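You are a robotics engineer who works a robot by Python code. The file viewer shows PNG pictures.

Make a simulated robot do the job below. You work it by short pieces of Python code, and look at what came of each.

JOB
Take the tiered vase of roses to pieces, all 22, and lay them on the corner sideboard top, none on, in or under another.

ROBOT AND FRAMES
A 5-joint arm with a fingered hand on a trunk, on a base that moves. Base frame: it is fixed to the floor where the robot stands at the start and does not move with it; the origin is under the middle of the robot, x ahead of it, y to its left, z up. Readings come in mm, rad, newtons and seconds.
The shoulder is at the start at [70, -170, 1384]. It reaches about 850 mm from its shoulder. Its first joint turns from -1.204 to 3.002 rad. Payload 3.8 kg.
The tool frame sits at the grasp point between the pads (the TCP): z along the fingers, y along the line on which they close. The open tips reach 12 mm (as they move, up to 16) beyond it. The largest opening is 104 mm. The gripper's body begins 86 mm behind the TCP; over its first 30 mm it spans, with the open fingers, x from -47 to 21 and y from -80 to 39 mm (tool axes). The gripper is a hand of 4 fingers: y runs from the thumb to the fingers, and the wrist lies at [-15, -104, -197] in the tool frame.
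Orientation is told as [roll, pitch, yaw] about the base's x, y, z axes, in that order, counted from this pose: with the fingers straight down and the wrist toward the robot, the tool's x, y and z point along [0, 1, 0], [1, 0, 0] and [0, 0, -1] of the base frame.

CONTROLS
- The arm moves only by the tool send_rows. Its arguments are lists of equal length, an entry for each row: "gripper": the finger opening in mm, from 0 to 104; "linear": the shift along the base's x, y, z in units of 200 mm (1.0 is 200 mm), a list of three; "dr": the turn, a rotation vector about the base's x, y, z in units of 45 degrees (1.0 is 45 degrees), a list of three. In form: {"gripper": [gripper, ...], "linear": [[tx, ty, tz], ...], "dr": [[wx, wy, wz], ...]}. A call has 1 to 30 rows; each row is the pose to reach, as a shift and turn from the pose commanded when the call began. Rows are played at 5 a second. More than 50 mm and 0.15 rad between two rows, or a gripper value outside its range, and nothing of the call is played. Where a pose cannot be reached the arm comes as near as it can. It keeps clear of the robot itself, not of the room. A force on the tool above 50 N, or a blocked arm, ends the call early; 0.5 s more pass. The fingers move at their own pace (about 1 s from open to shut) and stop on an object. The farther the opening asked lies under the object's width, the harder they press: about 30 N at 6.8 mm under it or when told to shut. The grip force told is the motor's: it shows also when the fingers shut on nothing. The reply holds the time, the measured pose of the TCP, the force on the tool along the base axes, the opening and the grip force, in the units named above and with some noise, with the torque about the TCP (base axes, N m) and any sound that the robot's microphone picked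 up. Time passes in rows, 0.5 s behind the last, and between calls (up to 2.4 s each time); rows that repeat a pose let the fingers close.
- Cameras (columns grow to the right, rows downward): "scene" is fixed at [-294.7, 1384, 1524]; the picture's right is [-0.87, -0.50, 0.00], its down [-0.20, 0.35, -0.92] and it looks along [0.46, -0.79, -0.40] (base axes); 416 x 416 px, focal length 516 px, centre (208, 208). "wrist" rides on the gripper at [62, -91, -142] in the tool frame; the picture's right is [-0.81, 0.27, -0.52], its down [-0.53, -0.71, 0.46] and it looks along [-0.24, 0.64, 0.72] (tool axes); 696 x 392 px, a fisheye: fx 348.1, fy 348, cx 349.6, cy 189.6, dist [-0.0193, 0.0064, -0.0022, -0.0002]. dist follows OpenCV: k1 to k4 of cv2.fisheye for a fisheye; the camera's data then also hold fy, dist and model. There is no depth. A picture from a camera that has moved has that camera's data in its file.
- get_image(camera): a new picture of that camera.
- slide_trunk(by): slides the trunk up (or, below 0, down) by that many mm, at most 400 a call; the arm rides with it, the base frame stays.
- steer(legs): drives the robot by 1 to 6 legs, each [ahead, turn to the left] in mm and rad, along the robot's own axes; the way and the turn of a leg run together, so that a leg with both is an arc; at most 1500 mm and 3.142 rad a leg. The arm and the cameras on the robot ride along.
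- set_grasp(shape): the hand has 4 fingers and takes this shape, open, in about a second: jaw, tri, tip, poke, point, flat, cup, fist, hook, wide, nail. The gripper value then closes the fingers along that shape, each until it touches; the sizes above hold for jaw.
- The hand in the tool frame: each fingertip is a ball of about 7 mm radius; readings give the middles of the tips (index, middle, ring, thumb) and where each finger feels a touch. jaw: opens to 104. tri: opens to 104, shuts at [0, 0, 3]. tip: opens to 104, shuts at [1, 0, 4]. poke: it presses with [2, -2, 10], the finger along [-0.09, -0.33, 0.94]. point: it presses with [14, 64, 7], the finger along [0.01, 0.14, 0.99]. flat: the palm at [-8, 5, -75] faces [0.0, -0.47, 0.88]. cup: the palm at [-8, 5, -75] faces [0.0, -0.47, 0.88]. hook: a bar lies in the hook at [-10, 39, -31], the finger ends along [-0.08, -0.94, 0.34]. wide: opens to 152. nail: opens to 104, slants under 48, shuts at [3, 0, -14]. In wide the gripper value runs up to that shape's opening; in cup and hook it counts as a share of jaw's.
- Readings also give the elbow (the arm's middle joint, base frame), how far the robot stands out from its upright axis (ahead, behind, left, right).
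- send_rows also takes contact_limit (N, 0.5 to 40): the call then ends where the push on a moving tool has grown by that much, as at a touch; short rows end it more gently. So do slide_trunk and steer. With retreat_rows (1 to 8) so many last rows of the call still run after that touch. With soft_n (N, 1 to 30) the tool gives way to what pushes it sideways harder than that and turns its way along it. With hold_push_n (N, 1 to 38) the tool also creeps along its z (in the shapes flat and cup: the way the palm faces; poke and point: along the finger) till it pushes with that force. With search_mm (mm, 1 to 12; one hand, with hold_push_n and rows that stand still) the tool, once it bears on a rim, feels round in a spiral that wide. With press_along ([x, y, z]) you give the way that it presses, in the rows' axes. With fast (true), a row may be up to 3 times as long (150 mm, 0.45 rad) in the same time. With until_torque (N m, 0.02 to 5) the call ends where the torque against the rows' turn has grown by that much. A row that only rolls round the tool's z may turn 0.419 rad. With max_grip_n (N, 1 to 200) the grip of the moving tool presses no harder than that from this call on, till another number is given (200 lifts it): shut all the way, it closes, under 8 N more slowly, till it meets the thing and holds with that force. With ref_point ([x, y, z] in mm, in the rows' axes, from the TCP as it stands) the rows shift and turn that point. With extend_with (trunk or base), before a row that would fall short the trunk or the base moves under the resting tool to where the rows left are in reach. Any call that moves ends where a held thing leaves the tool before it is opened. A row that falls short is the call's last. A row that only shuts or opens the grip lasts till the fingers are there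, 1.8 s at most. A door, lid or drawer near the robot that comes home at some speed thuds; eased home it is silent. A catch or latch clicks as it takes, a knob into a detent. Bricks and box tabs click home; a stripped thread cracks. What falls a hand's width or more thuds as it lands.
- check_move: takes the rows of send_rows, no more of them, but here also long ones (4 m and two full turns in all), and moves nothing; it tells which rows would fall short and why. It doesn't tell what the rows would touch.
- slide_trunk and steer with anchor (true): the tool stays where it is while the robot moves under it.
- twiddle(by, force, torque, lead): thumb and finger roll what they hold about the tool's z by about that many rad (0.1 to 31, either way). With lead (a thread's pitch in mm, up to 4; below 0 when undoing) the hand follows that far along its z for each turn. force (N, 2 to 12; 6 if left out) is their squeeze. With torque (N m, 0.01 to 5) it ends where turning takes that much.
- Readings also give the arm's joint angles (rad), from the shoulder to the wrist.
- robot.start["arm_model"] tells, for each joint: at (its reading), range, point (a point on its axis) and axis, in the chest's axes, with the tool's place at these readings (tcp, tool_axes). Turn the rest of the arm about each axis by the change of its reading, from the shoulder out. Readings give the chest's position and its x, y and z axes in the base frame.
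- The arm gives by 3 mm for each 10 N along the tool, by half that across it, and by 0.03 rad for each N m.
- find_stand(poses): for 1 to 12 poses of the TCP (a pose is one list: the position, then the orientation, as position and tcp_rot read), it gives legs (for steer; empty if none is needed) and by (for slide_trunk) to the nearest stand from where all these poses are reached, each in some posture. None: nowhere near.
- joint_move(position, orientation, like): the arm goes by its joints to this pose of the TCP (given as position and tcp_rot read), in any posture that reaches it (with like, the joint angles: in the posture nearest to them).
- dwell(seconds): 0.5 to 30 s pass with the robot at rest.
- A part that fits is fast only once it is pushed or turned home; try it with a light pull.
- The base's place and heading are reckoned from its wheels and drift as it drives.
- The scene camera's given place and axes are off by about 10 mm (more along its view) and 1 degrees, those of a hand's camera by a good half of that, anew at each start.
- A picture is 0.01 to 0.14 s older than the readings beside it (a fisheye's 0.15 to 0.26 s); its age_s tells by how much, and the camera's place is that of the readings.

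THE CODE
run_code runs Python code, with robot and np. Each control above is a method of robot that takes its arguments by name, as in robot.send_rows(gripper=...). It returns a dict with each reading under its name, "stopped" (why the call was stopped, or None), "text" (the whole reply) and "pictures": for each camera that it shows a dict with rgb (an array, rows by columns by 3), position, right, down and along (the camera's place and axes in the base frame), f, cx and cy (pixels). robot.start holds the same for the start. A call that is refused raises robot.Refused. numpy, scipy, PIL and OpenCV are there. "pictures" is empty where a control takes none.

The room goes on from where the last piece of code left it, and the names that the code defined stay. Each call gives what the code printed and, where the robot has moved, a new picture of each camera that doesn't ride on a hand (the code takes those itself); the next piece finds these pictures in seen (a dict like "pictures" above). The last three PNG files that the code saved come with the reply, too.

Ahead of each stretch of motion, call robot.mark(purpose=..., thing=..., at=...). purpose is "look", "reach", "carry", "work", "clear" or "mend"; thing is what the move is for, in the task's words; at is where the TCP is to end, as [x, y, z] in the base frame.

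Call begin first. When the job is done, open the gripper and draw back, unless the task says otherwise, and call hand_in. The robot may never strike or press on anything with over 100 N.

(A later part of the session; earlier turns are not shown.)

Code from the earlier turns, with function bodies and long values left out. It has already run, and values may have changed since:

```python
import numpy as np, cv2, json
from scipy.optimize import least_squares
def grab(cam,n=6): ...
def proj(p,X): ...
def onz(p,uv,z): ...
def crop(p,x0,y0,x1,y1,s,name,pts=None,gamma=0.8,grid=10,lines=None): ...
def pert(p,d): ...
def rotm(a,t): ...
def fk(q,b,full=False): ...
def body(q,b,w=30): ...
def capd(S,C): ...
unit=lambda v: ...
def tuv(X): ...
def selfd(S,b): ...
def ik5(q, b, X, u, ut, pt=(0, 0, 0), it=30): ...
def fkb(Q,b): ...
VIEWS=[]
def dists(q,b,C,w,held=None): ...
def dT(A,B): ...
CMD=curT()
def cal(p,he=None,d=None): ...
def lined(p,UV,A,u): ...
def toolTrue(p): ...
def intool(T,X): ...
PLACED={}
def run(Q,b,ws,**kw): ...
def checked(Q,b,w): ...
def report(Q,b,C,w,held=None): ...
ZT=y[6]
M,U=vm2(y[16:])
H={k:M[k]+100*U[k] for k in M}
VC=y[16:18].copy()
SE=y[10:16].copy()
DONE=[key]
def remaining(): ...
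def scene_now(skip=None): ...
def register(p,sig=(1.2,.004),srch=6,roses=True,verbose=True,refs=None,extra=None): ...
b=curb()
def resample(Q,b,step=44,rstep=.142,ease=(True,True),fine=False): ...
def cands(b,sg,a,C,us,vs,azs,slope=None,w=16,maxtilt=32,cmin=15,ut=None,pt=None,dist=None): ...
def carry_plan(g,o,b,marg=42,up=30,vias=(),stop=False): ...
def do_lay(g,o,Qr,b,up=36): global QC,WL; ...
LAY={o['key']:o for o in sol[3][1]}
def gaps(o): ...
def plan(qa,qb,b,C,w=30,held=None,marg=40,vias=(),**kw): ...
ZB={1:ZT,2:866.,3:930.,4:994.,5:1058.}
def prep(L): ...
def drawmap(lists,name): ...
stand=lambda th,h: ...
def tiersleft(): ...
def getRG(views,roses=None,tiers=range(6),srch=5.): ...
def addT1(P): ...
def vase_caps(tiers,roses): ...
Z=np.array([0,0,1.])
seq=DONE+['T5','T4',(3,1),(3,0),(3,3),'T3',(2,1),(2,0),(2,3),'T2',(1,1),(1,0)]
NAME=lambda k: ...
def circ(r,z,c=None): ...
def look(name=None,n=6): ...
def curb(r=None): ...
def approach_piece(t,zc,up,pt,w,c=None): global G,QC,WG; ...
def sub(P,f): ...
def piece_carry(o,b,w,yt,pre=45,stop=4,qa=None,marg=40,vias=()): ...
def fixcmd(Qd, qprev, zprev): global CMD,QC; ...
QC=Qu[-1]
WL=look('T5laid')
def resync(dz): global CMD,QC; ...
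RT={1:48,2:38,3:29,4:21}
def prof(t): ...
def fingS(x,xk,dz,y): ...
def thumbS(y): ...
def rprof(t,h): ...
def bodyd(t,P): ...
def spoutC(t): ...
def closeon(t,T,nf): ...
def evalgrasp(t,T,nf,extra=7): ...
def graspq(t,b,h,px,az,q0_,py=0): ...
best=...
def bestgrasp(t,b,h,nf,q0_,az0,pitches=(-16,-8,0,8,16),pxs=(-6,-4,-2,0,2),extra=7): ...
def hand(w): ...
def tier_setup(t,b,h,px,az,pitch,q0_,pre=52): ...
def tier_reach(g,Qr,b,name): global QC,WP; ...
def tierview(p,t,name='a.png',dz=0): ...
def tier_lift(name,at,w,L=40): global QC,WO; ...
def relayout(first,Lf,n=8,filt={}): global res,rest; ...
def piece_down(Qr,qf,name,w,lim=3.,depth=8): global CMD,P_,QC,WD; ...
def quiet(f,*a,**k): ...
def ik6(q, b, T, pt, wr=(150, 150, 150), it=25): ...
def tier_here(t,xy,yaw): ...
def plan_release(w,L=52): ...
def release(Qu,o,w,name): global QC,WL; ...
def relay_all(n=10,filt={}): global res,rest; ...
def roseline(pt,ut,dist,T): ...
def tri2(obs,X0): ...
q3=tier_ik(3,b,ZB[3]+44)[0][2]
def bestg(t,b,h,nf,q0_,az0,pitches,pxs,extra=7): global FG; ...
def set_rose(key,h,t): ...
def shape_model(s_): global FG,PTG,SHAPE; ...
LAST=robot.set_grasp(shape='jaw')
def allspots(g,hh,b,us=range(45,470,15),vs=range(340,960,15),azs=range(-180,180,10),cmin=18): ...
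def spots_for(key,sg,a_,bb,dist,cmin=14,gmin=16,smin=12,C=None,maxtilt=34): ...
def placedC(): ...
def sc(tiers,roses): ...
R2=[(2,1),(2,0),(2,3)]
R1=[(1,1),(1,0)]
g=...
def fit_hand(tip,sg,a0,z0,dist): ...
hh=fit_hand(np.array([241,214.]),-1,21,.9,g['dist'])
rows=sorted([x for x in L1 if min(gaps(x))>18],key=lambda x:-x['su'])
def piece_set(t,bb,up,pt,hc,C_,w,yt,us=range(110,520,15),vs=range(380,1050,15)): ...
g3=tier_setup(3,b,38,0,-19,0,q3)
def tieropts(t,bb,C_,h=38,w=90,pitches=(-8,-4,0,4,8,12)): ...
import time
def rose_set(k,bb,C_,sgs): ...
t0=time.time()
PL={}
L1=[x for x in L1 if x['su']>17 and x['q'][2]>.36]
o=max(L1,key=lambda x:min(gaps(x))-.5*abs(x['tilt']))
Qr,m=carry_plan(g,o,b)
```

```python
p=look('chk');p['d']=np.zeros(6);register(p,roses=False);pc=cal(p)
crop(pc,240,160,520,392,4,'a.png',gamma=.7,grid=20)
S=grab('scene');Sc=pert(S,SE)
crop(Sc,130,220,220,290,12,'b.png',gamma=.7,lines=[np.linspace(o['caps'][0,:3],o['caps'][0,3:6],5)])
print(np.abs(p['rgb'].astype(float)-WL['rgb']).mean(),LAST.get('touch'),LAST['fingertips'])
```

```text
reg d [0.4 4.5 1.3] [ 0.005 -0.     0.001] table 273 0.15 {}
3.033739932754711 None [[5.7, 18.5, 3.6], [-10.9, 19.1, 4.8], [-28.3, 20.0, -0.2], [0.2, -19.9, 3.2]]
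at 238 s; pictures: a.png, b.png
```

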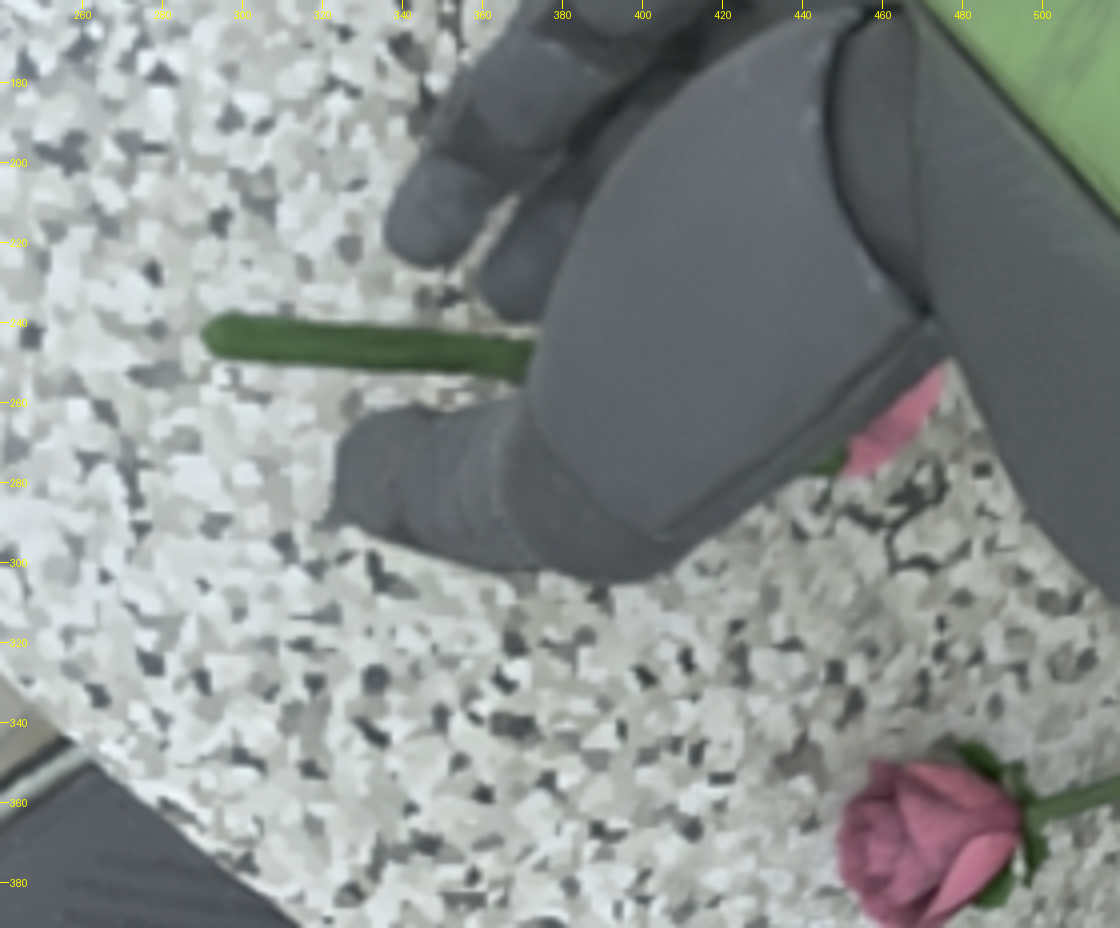

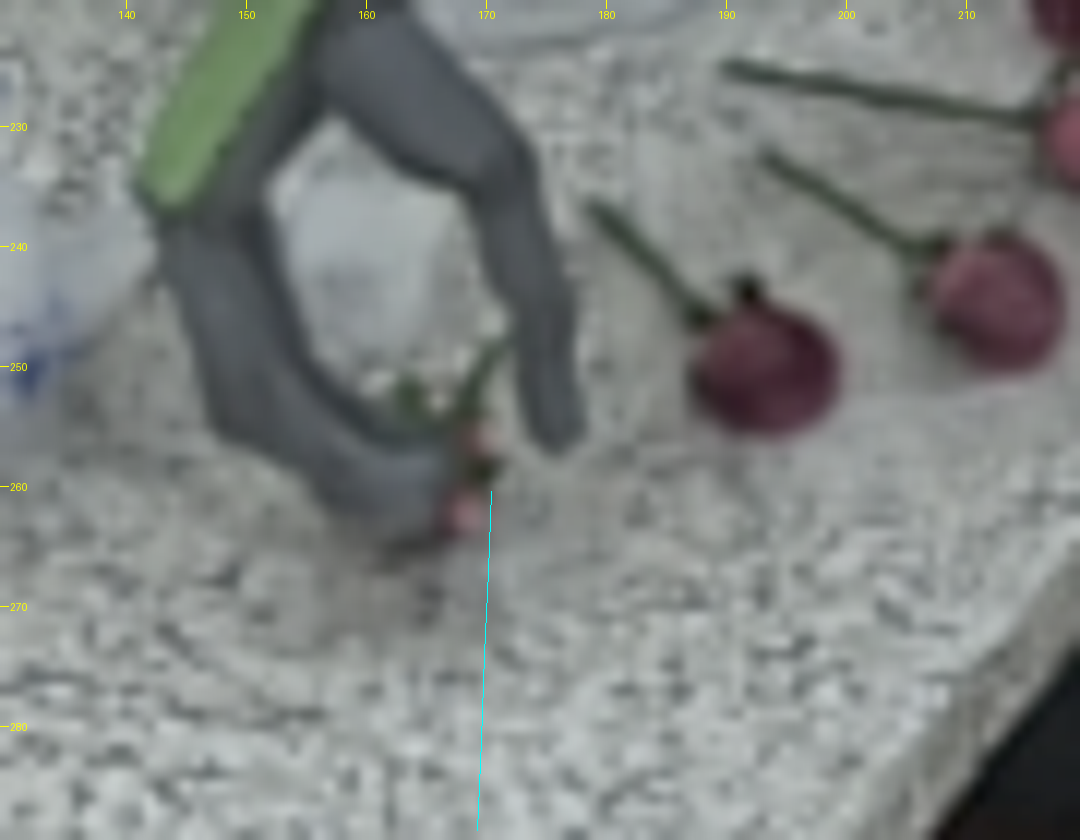

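```python
Tt=toolTrue(p)
tp,r1=tri2([(pc,(293,243),1.),(Sc,(171.7,247.3),.7)],Tt[:3,3]);print('tip',tuv(tp),tp[2]-ZT,r1,intool(Tt,tp))
for hp in[(452,255),(455,258)]:
    hd=onz(pc,hp,ZT+17);print('head',tuv(hd),proj(Sc,hd),np.linalg.norm(hd-tp),intool(Tt,hd))
u=unit(hd-tp);P=tp+np.outer(np.linspace(0,130,27),u);Pt=intool(Tt,P)
for f in LAST['fingertips']:
    d=np.linalg.norm(Pt-f,axis=1);print(f,d.min().round(1),Pt[d.argmin()].round(1),'tip z over table',((Tt[:3,:3]@f+Tt[:3,3])[2]-ZT).round(1))
print(np.degrees(np.arcsin(u[2])),Tt[:3,:3].T@Z)
crop(Sc,150,235,190,275,24,'b.png',gamma=.6,lines=[P],pts={i:Tt[:3,:3]@f+Tt[:3,3] for i,f in enumerate(LAST['fingertips'])})
```

```text
tip [[ 75.613 740.592]] 107.4705262812912 [-0.1  0.4 -1.9  0.1] [[ 34.848 -29.667 -25.713]]
head [[139.342 653.981]] [[164.397 258.514]] 140.52679817937832 [[-81.823  42.079   5.723]]
head [[139.31  650.656]] [[164.938 258.001]] 142.58536245459064 [[-84.974  41.041   5.493]]
[5.7, 18.5, 3.6] 32.0 [-11.4  -2.4 -13.7] tip z over table 51.4
[-10.9, 19.1, 4.8] 24.5 [-24.    5.  -10.4] tip z over table 46.3
[-28.3, 20.0, -0.2] 13.1 [-36.6  12.5  -7.1] tip z over table 45.9
[0.2, -19.9, 3.2] 22.6 [  1.2  -9.8 -17. ] tip z over table 70.6
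-39.382969425246635 [ 0.232 -0.524 -0.819]
at 238 s; pictures: b.png
```

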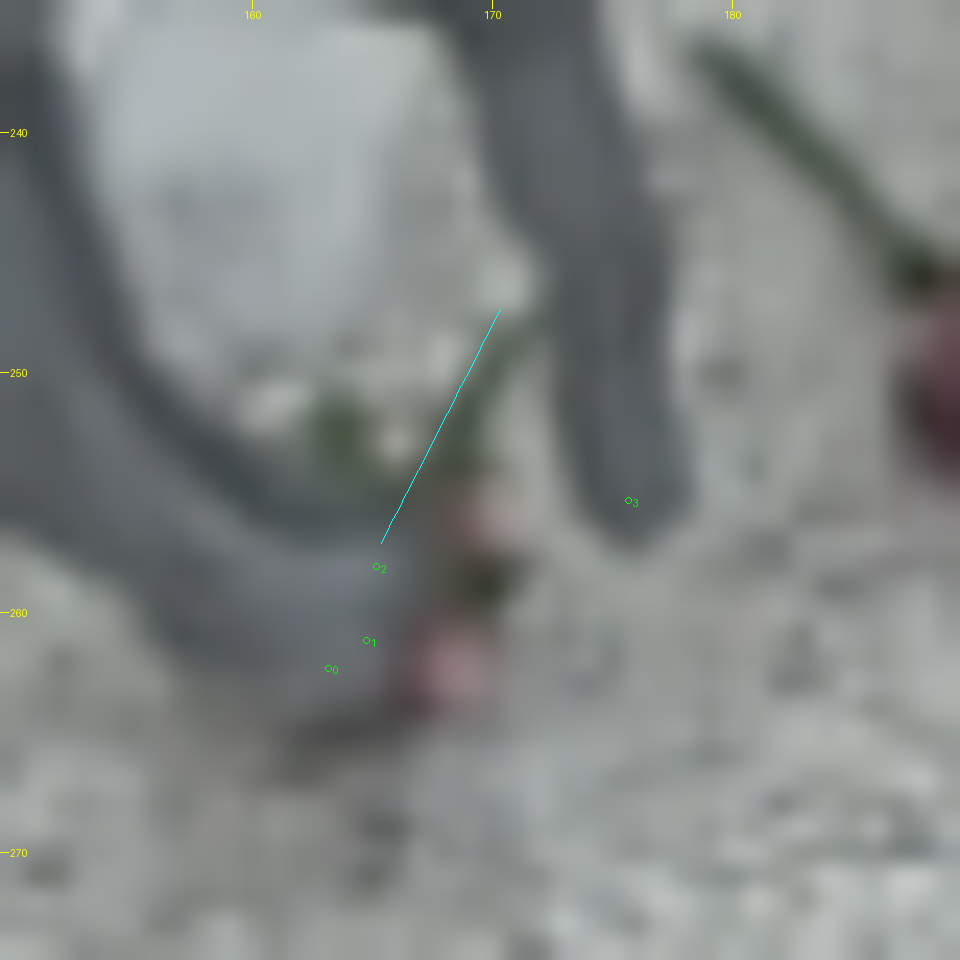

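```python
X0=CMD[:3,:3]@o['pt']+CMD[:3,3];dzs=[-11,-22,-25,-23,-21];ws=[24,24,36,52,66]
Qm=np.array([ik5(QC,b,X0+[0,0,dz],o['u'],o['ut'],o['pt'])[0] for dz in dzs])
C_=np.vstack([vase_caps(tiersleft(),remaining())]+[x['caps'] for k,x in PLACED.items() if k!=(3,3)])
print([dists(q,b,C_,w_)[1].round().tolist() for q,w_ in zip(Qm,ws)],dists(QC,b,C_,66)[1].round())
if min(dists(q,b,C_,w_)[1][:2].min() for q,w_ in zip(Qm,ws))>2.5 and checked(Qm,b,24):
    robot.mark(purpose='mend',thing=NAME((3,3)),at=fk(Qm[-1],b)[:3,3].round().tolist())
    run(Qm,b,ws);QC=Qm[-1]
    p=look('chk2');p['d']=np.zeros(6);register(p,roses=False);pc=cal(p)
    crop(pc,200,130,520,392,4,'a.png',gamma=.7,grid=20,lines=[np.linspace(o['caps'][0,:3],o['caps'][0,3:6],5)])
    S=grab('scene');Sc=pert(S,SE);crop(Sc,130,220,220,300,12,'b.png',gamma=.7)
```

```text
[[45.0, 26.0, 235.0, 22.0], [42.0, 16.0, 235.0, 25.0], [41.0, 10.0, 235.0, 26.0], [41.0, 8.0, 235.0, 25.0], [42.0, 6.0, 235.0, 25.0]] [ 49.  26. 235.  19.]
pos [391.1, 377.8, 839.7] err [-1.4 -1.6 -2.1] [0.002 0.001 0.   ] F [1.1, 0.1, 0.2] w 64.3 0.2 chest 1443.1 t 239.1
["joints allow a turn about the tool's z of: [0.0, 0.0]"]
reg d [0.1 2.2 1.2] [ 0.002 -0.001  0.002] table 213 0.14 {}
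at 239 s; pictures: scene, a.png, b.png
```

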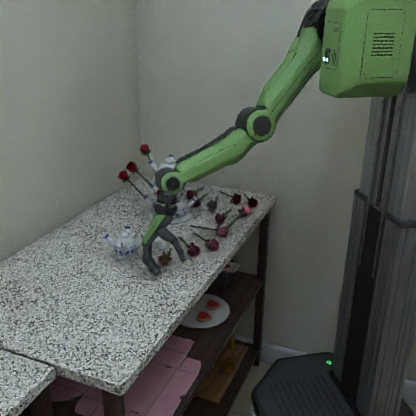

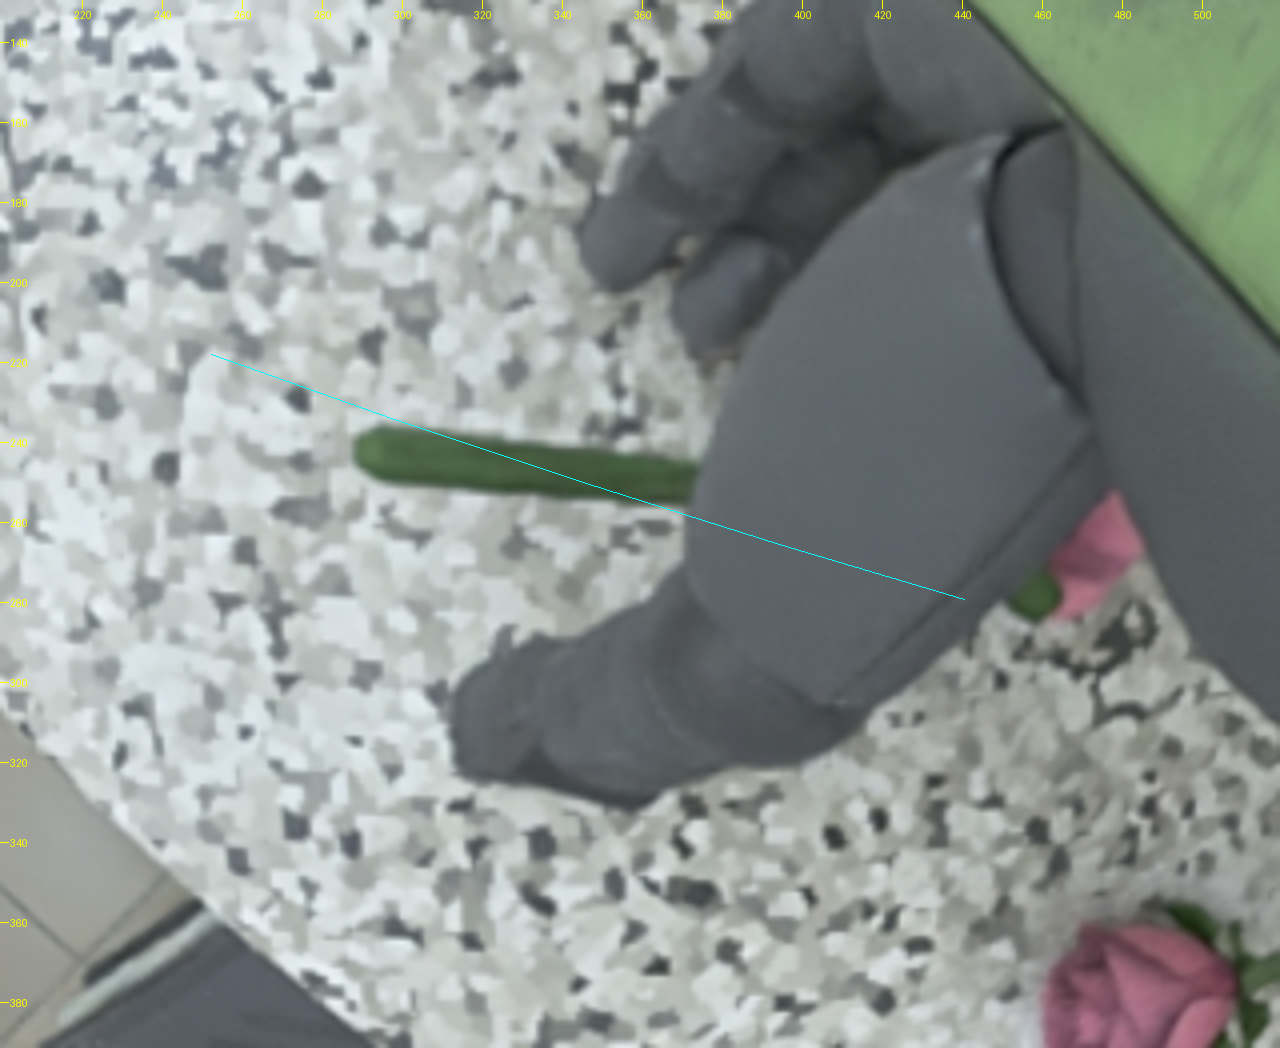

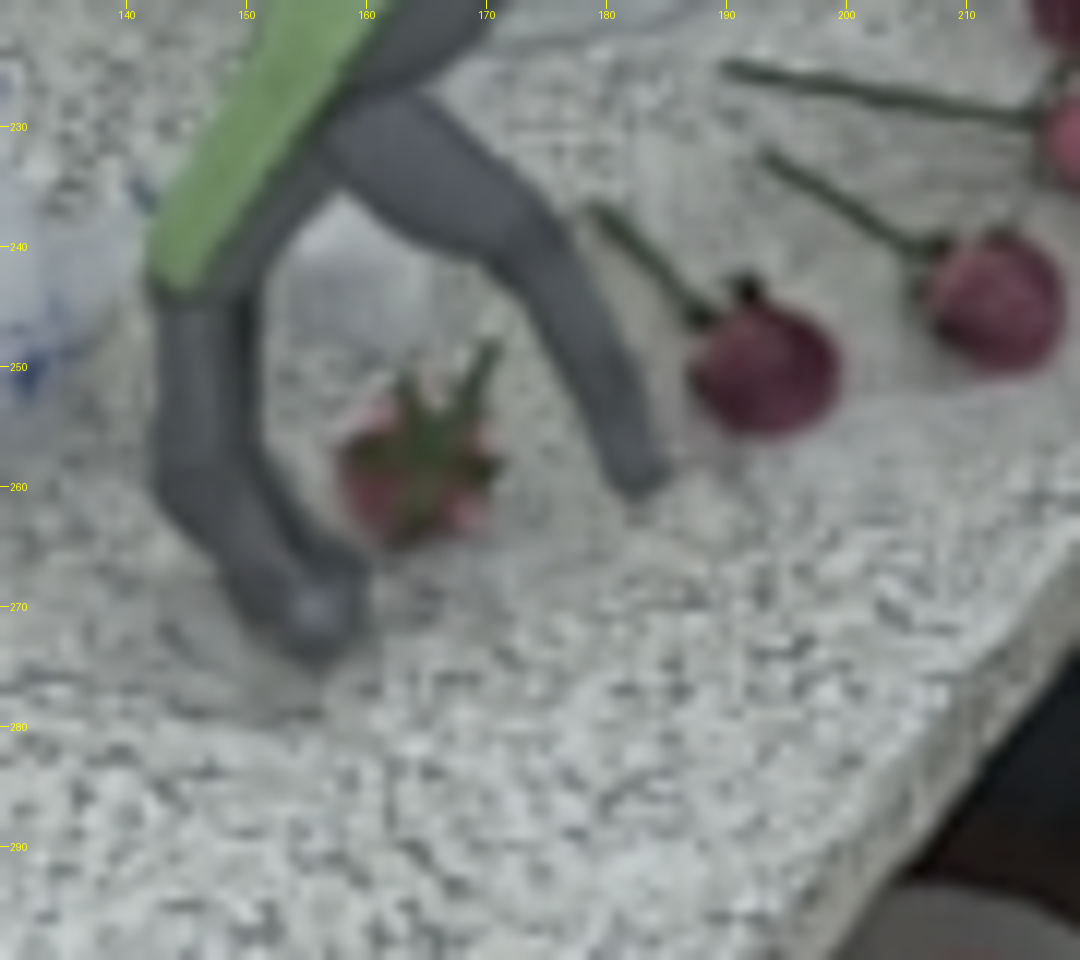

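```python
p1=[v for v in VIEWS if v['name']=='chk'][-1];pc1=cal(p1)
tp,r1=tri2([(pc1,(294,243.3),1.),(pc,(292.5,242.7),1.),(Sc,(170.6,248.2),.6)],tp);print('tip',tuv(tp),tp[2]-ZT,r1)
def rr(X):return np.r_[(proj(Sc,X)[0]-[164.2,258.8])/.6,(X[2]-ZT-19)/2,(np.linalg.norm(X-tp)-129)/3,lined(pc,np.array([[370,250.3]]),tp,unit(X-tp))/.7,lined(pc1,np.array([[370,250.]]),tp,unit(X-tp))/.7]
f=least_squares(rr,hd);hd=f.x;print('head',tuv(hd),hd[2]-ZT,f.fun.round(1),np.degrees(np.arcsin(unit(tp-hd)[2])))
us_=unit(tp-hd);STEM=np.array([[*(hd+22*us_),*tp,2.4]]);HEADC=np.array([[*hd,*(hd+us_),21]]);lat=unit(np.cross(Z,us_));lat*=np.sign(lat@CMD[:3,1])
E=np.linalg.inv(CMD)@toolTrue(p);X0=CMD[:3,:3]@o['pt']+CMD[:3,3]
def poseq(dl,dz,da=0):return ik5(QC,b,X0+dl*lat+dz*Z+da*unit(us_*[1,1,0]),o['u'],o['ut'],o['pt'])
def stemd(q,w_):
    T=fk(q,b)@E;Hs=hand(w_)[0];S_=np.c_[Hs[:,:3]@T[:3,:3].T+T[:3,3],Hs[:,3]];d=capd(S_,STEM)[:,0];i=d.argmin();return round(d[i],1),Hs[i,:3].round().tolist(),round(capd(S_,HEADC).min()),round(selfd(body(q,b,w_)[1],b)+15)
for dl,dz,w_ in[(0,0,66),(0,20,66),(0,45,66),(-2,66,60),(-4,72,40),(-8,72,20),(-10,72,4),(-10,60,4),(-10,45,4),(-10,30,4)]:
    q,e=poseq(dl,dz);print(dl,dz,w_,round(e,1),stemd(q,w_),q.round(2))
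```

```text
tip [[ 75.704 740.386]] 104.95701894955494 [-0.2  0.1  0.2 -0.  -0.4  0. ]
head [[135.152 660.79 ]] 20.03894061483868 [ 0.7  0.2  0.5  0.6 -0.4  0.7] 40.52267572621073
0 0 66 0.0 (np.float64(7.6), [0.0, -38.0, -42.0], 13, 25) [ 0.61 -0.19  0.55 -0.98  0.5 ]
0 20 66 0.0 (np.float64(14.2), [0.0, -39.0, -20.0], 17, 20) [ 0.59 -0.2   0.68 -1.1   0.51]
0 45 66 0.0 (np.float64(11.5), [-28.0, 40.0, 0.0], 28, 16) [ 0.57 -0.2   0.81 -1.23  0.52]
-2 66 60 0.0 (np.float64(13.5), [-11.0, 37.0, 4.0], 44, 13) [ 0.56 -0.21  0.9  -1.34  0.52]
-4 72 40 0.0 (np.float64(10.3), [-11.0, 27.0, 4.0], 53, 12) [ 0.55 -0.21  0.93 -1.37  0.52]
-8 72 20 0.0 (np.float64(5.3), [6.0, 17.0, 3.0], 58, 10) [ 0.54 -0.21  0.95 -1.39  0.52]
-10 72 4 0.0 (np.float64(6.0), [6.0, 9.0, 3.0], 61, 9) [ 0.53 -0.21  0.96 -1.39  0.52]
-10 60 4 0.0 (np.float64(-3.0), [6.0, 9.0, 3.0], 50, 10) [ 0.53 -0.21  0.92 -1.34  0.52]
-10 45 4 0.0 (np.float64(-5.2), [6.0, 9.0, 3.0], 36, 11) [ 0.54 -0.21  0.86 -1.27  0.52]
-10 30 4 0.0 (np.float64(-5.4), [-11.0, 15.0, -3.0], 23, 12) [ 0.54 -0.2   0.79 -1.2   0.51]
at 239 s; pictures: none, as the robot has not moved
```

```python
steps=[(0,14,66),(0,42,66),(-2,66,62),(-4,76,42),(-7,77,20),(-9,74,4),(-9,62,4),(-9,48,4),(-9,36,4),(-9,28,4)]
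Qm=np.array([poseq(dl,dz)[0] for dl,dz,_ in steps]);ws=[x[2] for x in steps]
print([dists(q,b,C_,w_)[1].round().tolist() for q,w_ in zip(Qm,ws)])
if checked(Qm,b,24):
    robot.mark(purpose='mend',thing=NAME((3,3)),at=fk(Qm[-1],b)[:3,3].round().tolist())
    run(Qm,b,ws);QC=Qm[-1]
    p=look('chk3');p['d']=np.zeros(6);register(p,roses=False);pc=cal(p)
    crop(pc,200,130,520,392,4,'a.png',gamma=.7,grid=20,lines=[np.linspace(o['caps'][0,:3],o['caps'][0,3:6],5)])
    S=grab('scene');Sc=pert(S,SE);crop(Sc,130,220,220,300,12,'b.png',gamma=.7)
```

```text
[[46.0, 19.0, 235.0, 21.0], [55.0, 47.0, 235.0, 16.0], [63.0, 71.0, 235.0, 13.0], [71.0, 86.0, 235.0, 12.0], [76.0, 94.0, 235.0, 11.0], [77.0, 95.0, 235.0, 10.0], [70.0, 83.0, 235.0, 10.0], [63.0, 69.0, 235.0, 11.0], [56.0, 57.0, 235.0, 12.0], [53.0, 50.0, 235.0, 13.0]]
pos [382.3, 371.1, 868.8] err [-3.7 -2.  -0.9] [-0.003  0.006 -0.002] F [0.2, 0.6, -0.4] w 5.1 0.1 chest 1443.1 t 242.0
["joints allow a turn about the tool's z of: [0.0, 0.0]", 'heard: thud']
reg d [-0.2  1.3  3.1] [0.002 0.002 0.003] table 261 0.15 {}
at 242 s; pictures: scene, a.png, b.png
```

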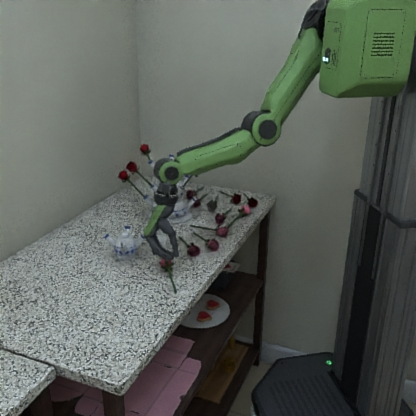

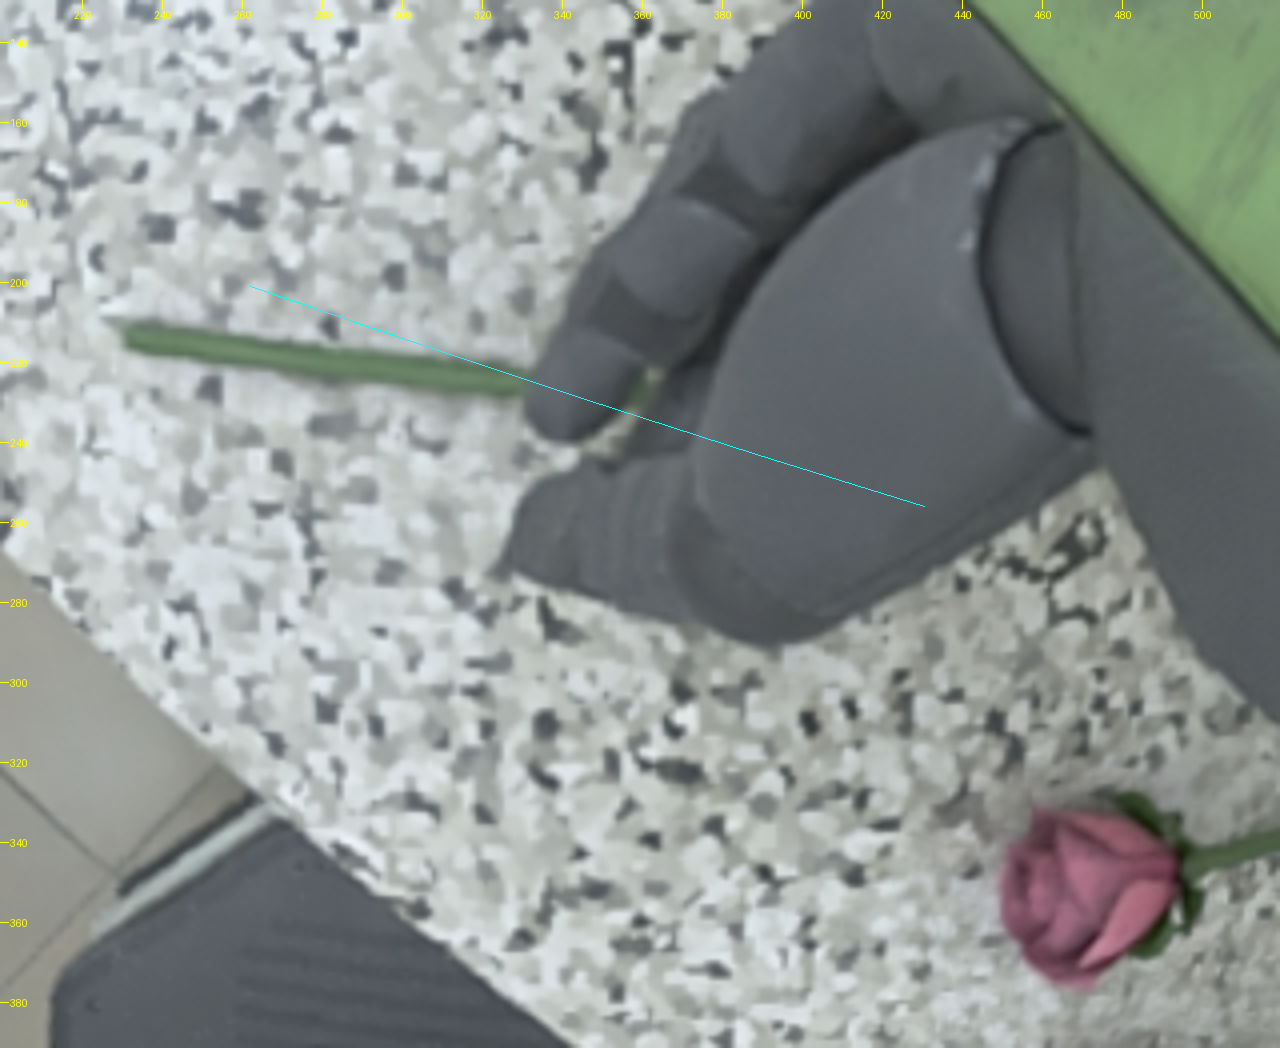

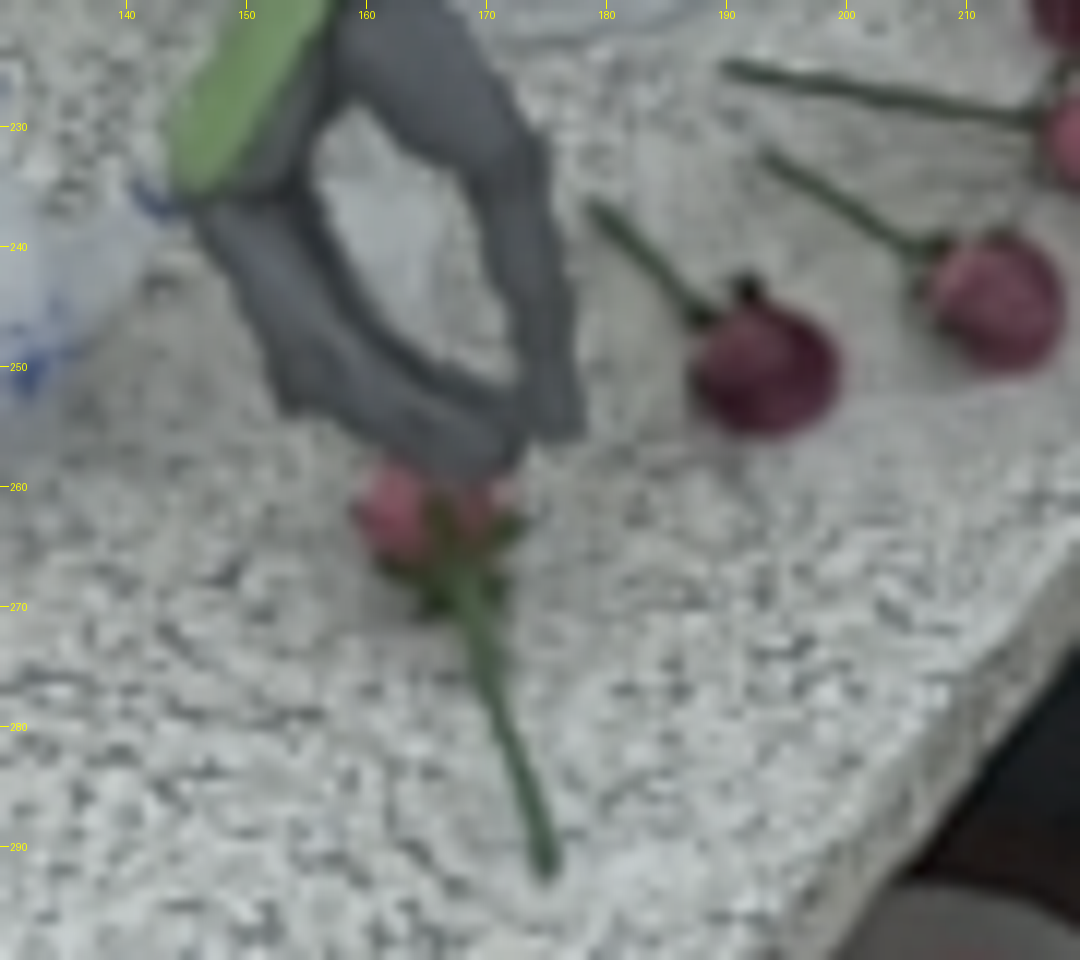

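```python
tp,r1=tri2([(pc,(231,214),1.),(Sc,(175,292),.6)],tp);print(tp[2]-ZT,r1);set_rose((3,3),onz(Sc,(165.7,263.5),ZT+17),tp)
pv=[v for v in VIEWS if v['name']=='pre(3, 3)'][-1];q_=cal(pv)
obs={(3,1):(108.5,132),(3,2):(151,316.5),(3,0):(258,114),(3,3):(281.5,257.5),(2,0):(152.3,91.5),(2,1):(63.5,225.7),(1,1):(61,135),(1,2):(96.5,286)}
for k,uv in obs.items():print(k,(np.array(uv)-proj(q_,M[k])[0]).round(1))
crop(q_,30,60,310,340,5,'a.png',gamma=1.,grid=20,pts={'%d%d'%k:M[k] for k in M if k[0] in(1,2,3)},lines=[circ(RT[3],ZB[3]+64,VC)])
```

```text
6.270672080489362 [ 0.1 -0.3  0.7 -0.1]
(3, 3) head [[123. 678.]] tip [[ 41. 784.]] 134.0
(3, 1) [ 0.6 -2.7]
(3, 2) [0.1 1.8]
(3, 0) [-0.9 -0.2]
(3, 3) [ 0.1 -1.2]
(2, 0) [ 3.3 -1.3]
(2, 1) [-1.  -2.6]
(1, 1) [-0.7 -1. ]
(1, 2) [ 0.6 -0.3]
at 242 s; pictures: a.png
```

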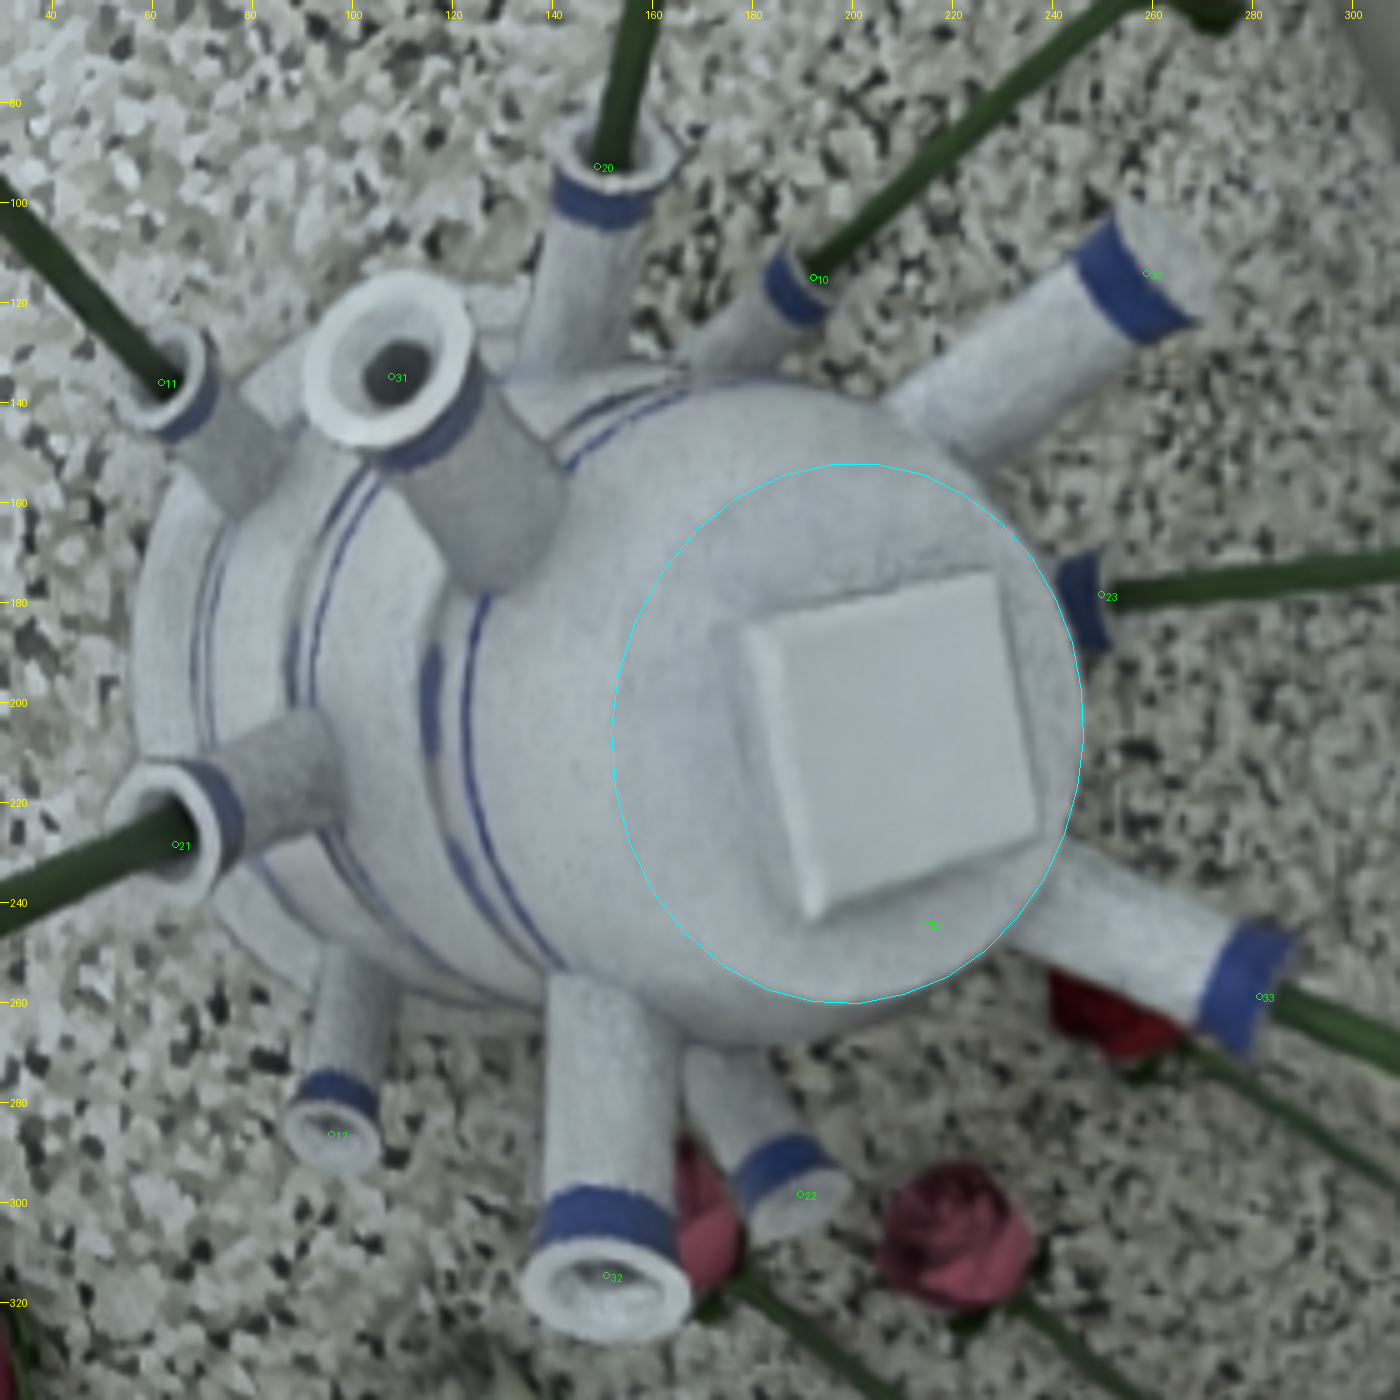

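```python
def fit_yaw(t,views):
    ob=[]
    for v in views:
        q=cal(v);rg=getRG({0:q},[k for k in remaining() if k[0]==t],tiersleft(),srch=7.)
        ob+=[(q,k,o_[:,:2]) for (_,k),o_ in rg.items()]
    c3=np.r_[VC,0]
    def r(x):
        R=rotm([0,0,1],x[0]);return np.r_[np.concatenate([lined(q,uv,R@(M[k]-c3)+c3+[x[1],x[2],0],R@U[k]) for q,k,uv in ob]),x[1:]*3]
    f=least_squares(r,np.zeros(3),loss='soft_l1');print(t,np.degrees(f.x[0]).round(2),f.x[1:].round(1),np.abs(r(np.zeros(3))).mean().round(2),np.abs(f.fun).mean().round(2),[k for _,k,_ in ob]);return f.x
def turn_tier(t,x):
    c3=np.r_[VC,0];R=rotm([0,0,1],x[0]);d=np.array([x[1],x[2],0])
    for k in range(4):
        M[t,k]=R@(M[t,k]-c3)+c3+d;U[t,k]=R@U[t,k]
        if (t,k) in H:H[t,k]=R@(H[t,k]-c3)+c3+d
x2=fit_yaw(2,[pv,[v for v in VIEWS if v['name']=='at(3, 3)'][-1]]);turn_tier(2,x2)
shape_model('tri');g3=tier_setup(3,b,36,0,-19,0,q3,pre=62);shape_model('jaw')
print(dists(g3['qp'],b,scene_now(),104)[1].round())
Q=plan(QC,g3['qp'],b,scene_now(),w=90);Qr=resample(Q,b,fine=True);report(Qr,b,scene_now(),92)
print(np.c_[tuv(fkb(Qr,b)[1]),fkb(Qr,b)[1][:,2]-ZT].round().astype(int).tolist(),checked(Qr,b,72))
print([dists(q,b,scene_now(),int(w_))[1].round().tolist() for q,w_ in zip(Qr[:6],np.interp(range(6),[0,7],[4,92]))])
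```

```text
2 -1.05 [0.6 0.2] 2.45 0.17 [(2, 1), (2, 0), (2, 3), (2, 1), (2, 0), (2, 3)]
{'y': array([45.2, 46.6, 46.2]), 'h': [np.float64(36.0), np.float64(32.0), np.float64(36.0)], 'dc': array([10.1, 10.8, 16.2]), 'do': np.float64(12.9), 'w': np.float64(93.24126172594545)}
yaw change over the descent [ 0.   0.  -7.7] 4.1163825704717584e-05 clear at grasp [ 24. 154. 113. 135.] pre [ 28. 216. 115. 142.]
[ 20. 216. 115. 142.]
n 15 obj [13, 33, 39, 55, 59, 45, 39, 46, 39, 45, 42, 37, 25, 20, 19] min obj/table/wall/self [ 13.  42. 115.  18.]
[[98, 706, 85], [120, 691, 119], [144, 670, 148], [167, 643, 168], [186, 616, 182], [201, 588, 196], [213, 556, 211], [223, 518, 228], [234, 479, 241], [249, 439, 249], [263, 399, 248], [273, 367, 240], [277, 350, 233], [278, 343, 230], [278, 342, 229]] True
[[31.0, 67.0, 235.0, 18.0], [47.0, 97.0, 235.0, 24.0], [63.0, 123.0, 235.0, 25.0], [72.0, 141.0, 235.0, 23.0], [59.0, 154.0, 235.0, 24.0], [46.0, 167.0, 235.0, 32.0]]
at 242 s; pictures: scene
```

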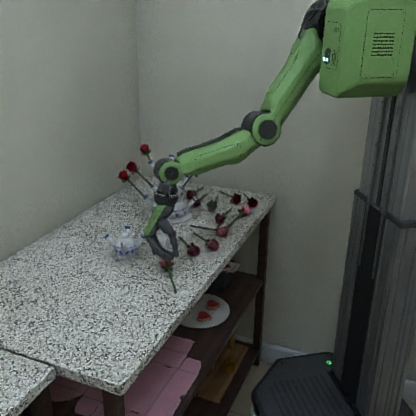

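```python
robot.mark(purpose='reach',thing='third tier of the vase',at=fk(g3['q'],b)[:3,3].round().tolist())
run(Qr,b,np.interp(range(len(Qr)),[0,9],[4,100]));QC=Qr[-1]
if not LAST['stopped']:
    LAST=robot.set_grasp(shape='tri');WCUR=104;shape_model('tri');print(LAST['stopped'],LAST['fingertips'],LAST.get('touch'))
    WP=look('preT3');register(WP);print('true-cmd',dT(toolTrue(WP),CMD));tierview(WP,3)
```

```text
pos [623.9, 31.3, 1028.3] err [-0.8 -0.5 -2.6] [ 0.002 -0.002 -0.003] F [-0.1, 0.3, 0.1] w 95.4 0.0 chest 1443.1 t 245.3
["joints allow a turn about the tool's z of: [0.0, 0.0]"]
None [[8.5, 58.8, 3.2], [-9.2, 59.5, 3.8], [-25.4, -7.9, -49.6], [-0.3, -59.4, 2.3]] None
reg d [0.8 2.8 1.3] [ 0.003 -0.001  0.001] table 365 0.12 {'20': (14, 0.0, 0.5), '23': (14, 0.3, 0.7), '11': (13, 0.5, -0.2), '10': (14, -0.3, 0.2)}
true-cmd (array([-0.5,  2.9, -1.1]), array([ 0.003, -0.002, -0.001]))
at 246 s; pictures: scene, a.png
```

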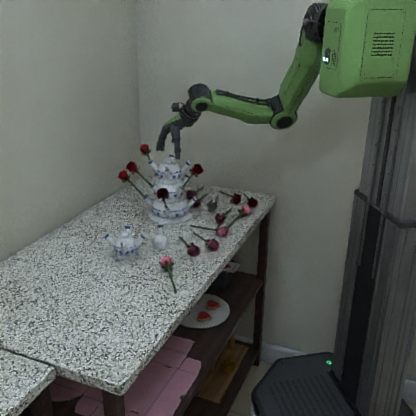

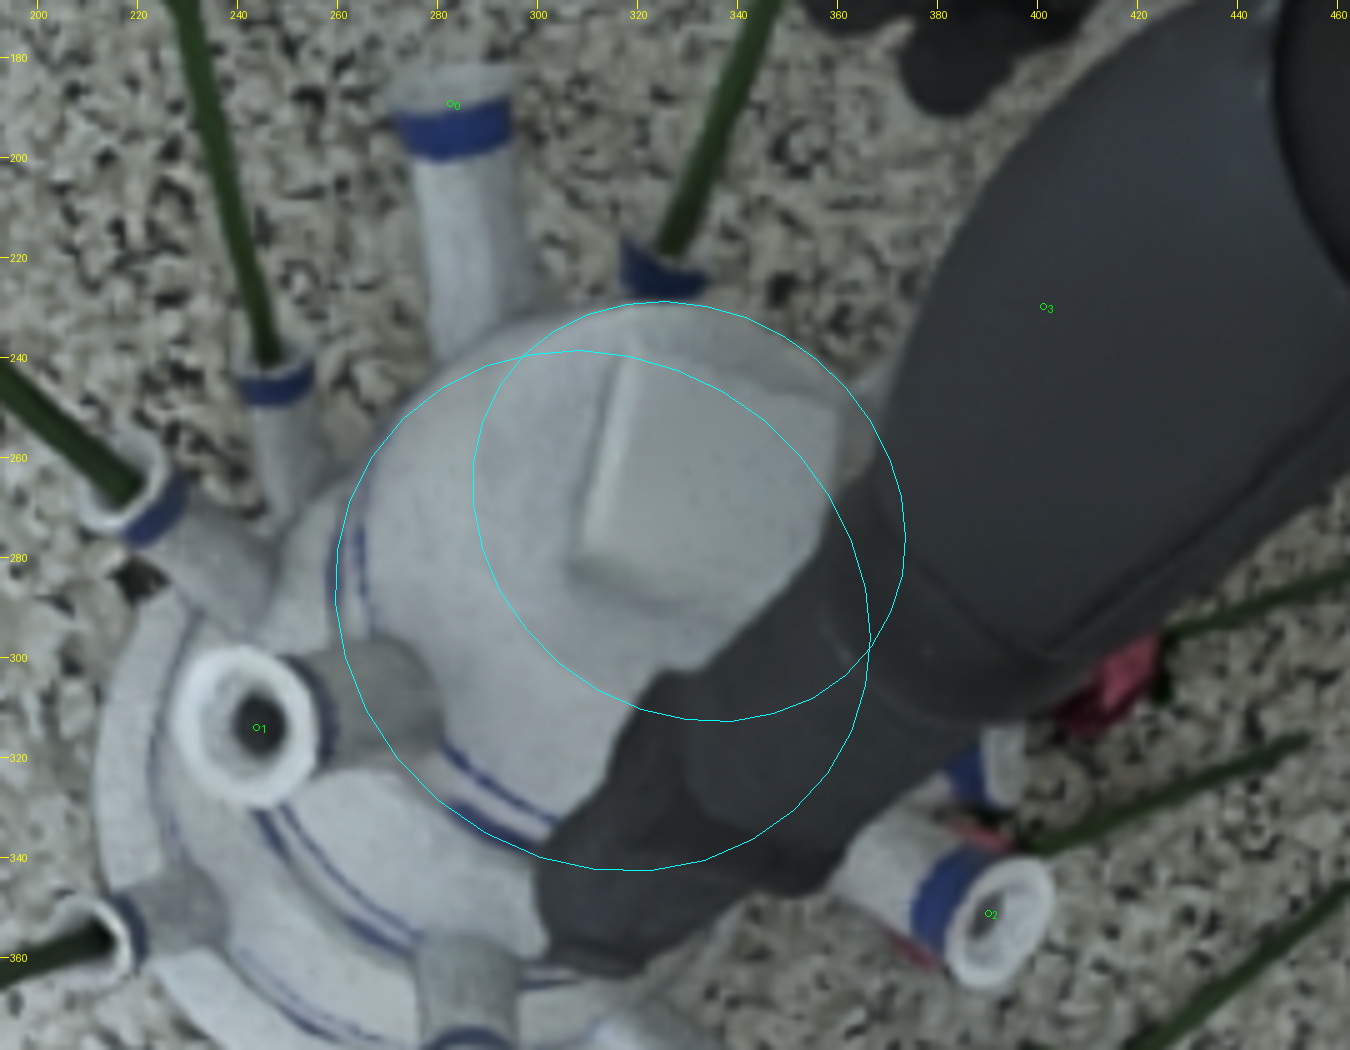

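```python
err=approach_piece(3,ZB[3]+36,g3['up'],g3['pt'],94);G['yt']=g3['yt']
r=evalgrasp(3,toolTrue(WG),2);print(r,LAST['fingertips']);tierview(WG,3,'c.png')
def touchinfo(t):
    Tt=toolTrue(WG)
    for x in LAST.get('touch') or []:
        if x is not None:W_=Tt[:3,:3]@x+Tt[:3,3];print('r %.1f h %.1f az %.0f'%(np.linalg.norm(W_[:2]-VC),W_[2]-ZB[t],np.degrees(np.arctan2(*(W_[:2]-VC)[::-1]))))
if np.abs(err).max()<2.5 and not LAST.get('touch') and not LAST['stopped']:
    run([QC,QC],b,[78,64],max_grip_n=16);touchinfo(3);print(LAST['fingertips'])
    WH=look('T3closed');WH['d']=WG['d'].copy();register(WH);tierview(WH,3)
```

```text
n 6 obj [57, 50, 39, 30, 25, 24] min obj/table/wall/self [ 24. 155. 111. 136.]
pos [625.3, 29.5, 968.0] err [-0.4  0.5 -2. ] [-0.003  0.    -0.001] F [0.3, 0.2, -0.5] w 95.6 0.1 chest 1443.1 t 247.7
["joints allow a turn about the tool's z of: [0.0, 0.0]"]
reg d [1.  2.  0.8] [ 0.004  0.    -0.006] table 310 0.13 {'20': (14, -0.4, 0.4), '23': (6, -0.9, 0.4), '11': (14, 0.3, -0.4), '10': (14, -0.5, 0.0)}
off [-0.4 -0.4  1.5] None
{'y': array([44.4, 45.8, 46.1]), 'h': [np.float64(38.0), np.float64(34.0), np.float64(36.0)], 'dc': array([10.6, 10.1, 16.8]), 'do': np.float64(12.5), 'w': np.float64(92.29002577170517)} [[7.7, 54.4, 4.4], [-9.3, 53.4, 4.6], [-24.6, -7.1, -54.9], [0.0, -55.5, 3.6]]
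pos [623.6, 29.1, 968.9] err [-2.1  0.1 -1.1] [-0.002  0.004 -0.002] F [-2.5, 0.7, 0.1] w 76.4 15.7 chest 1444.4 t 249.4
['mean force: [-1.32, 0.39, 0.16]', 'touch: [[7.3, 37.9, 5.2], [-7.5, 38.2, 5.2], -, [-0.2, -38.7, 4.8]]', "joints allow a turn about the tool's z of: [0.0, 0.0]"]
r 39.1 h 36.7 az -9
r 39.2 h 33.9 az -30
r 38.3 h 36.0 az 159
[[8.1, 41.3, 4.8], [-8.6, 43.6, 4.1], [-24.8, -6.5, -63.0], [0.4, -43.9, 4.6]]
reg d [0.7 3.7 0.1] [0.004 0.002 0.001] table 323 0.12 {'20': (14, 0.0, 0.9), '23': (5, -0.2, 0.3), '11': (14, 0.1, -0.7), '10': (14, -0.2, 0.5)}
at 249 s; pictures: scene, c.png, a.png
```

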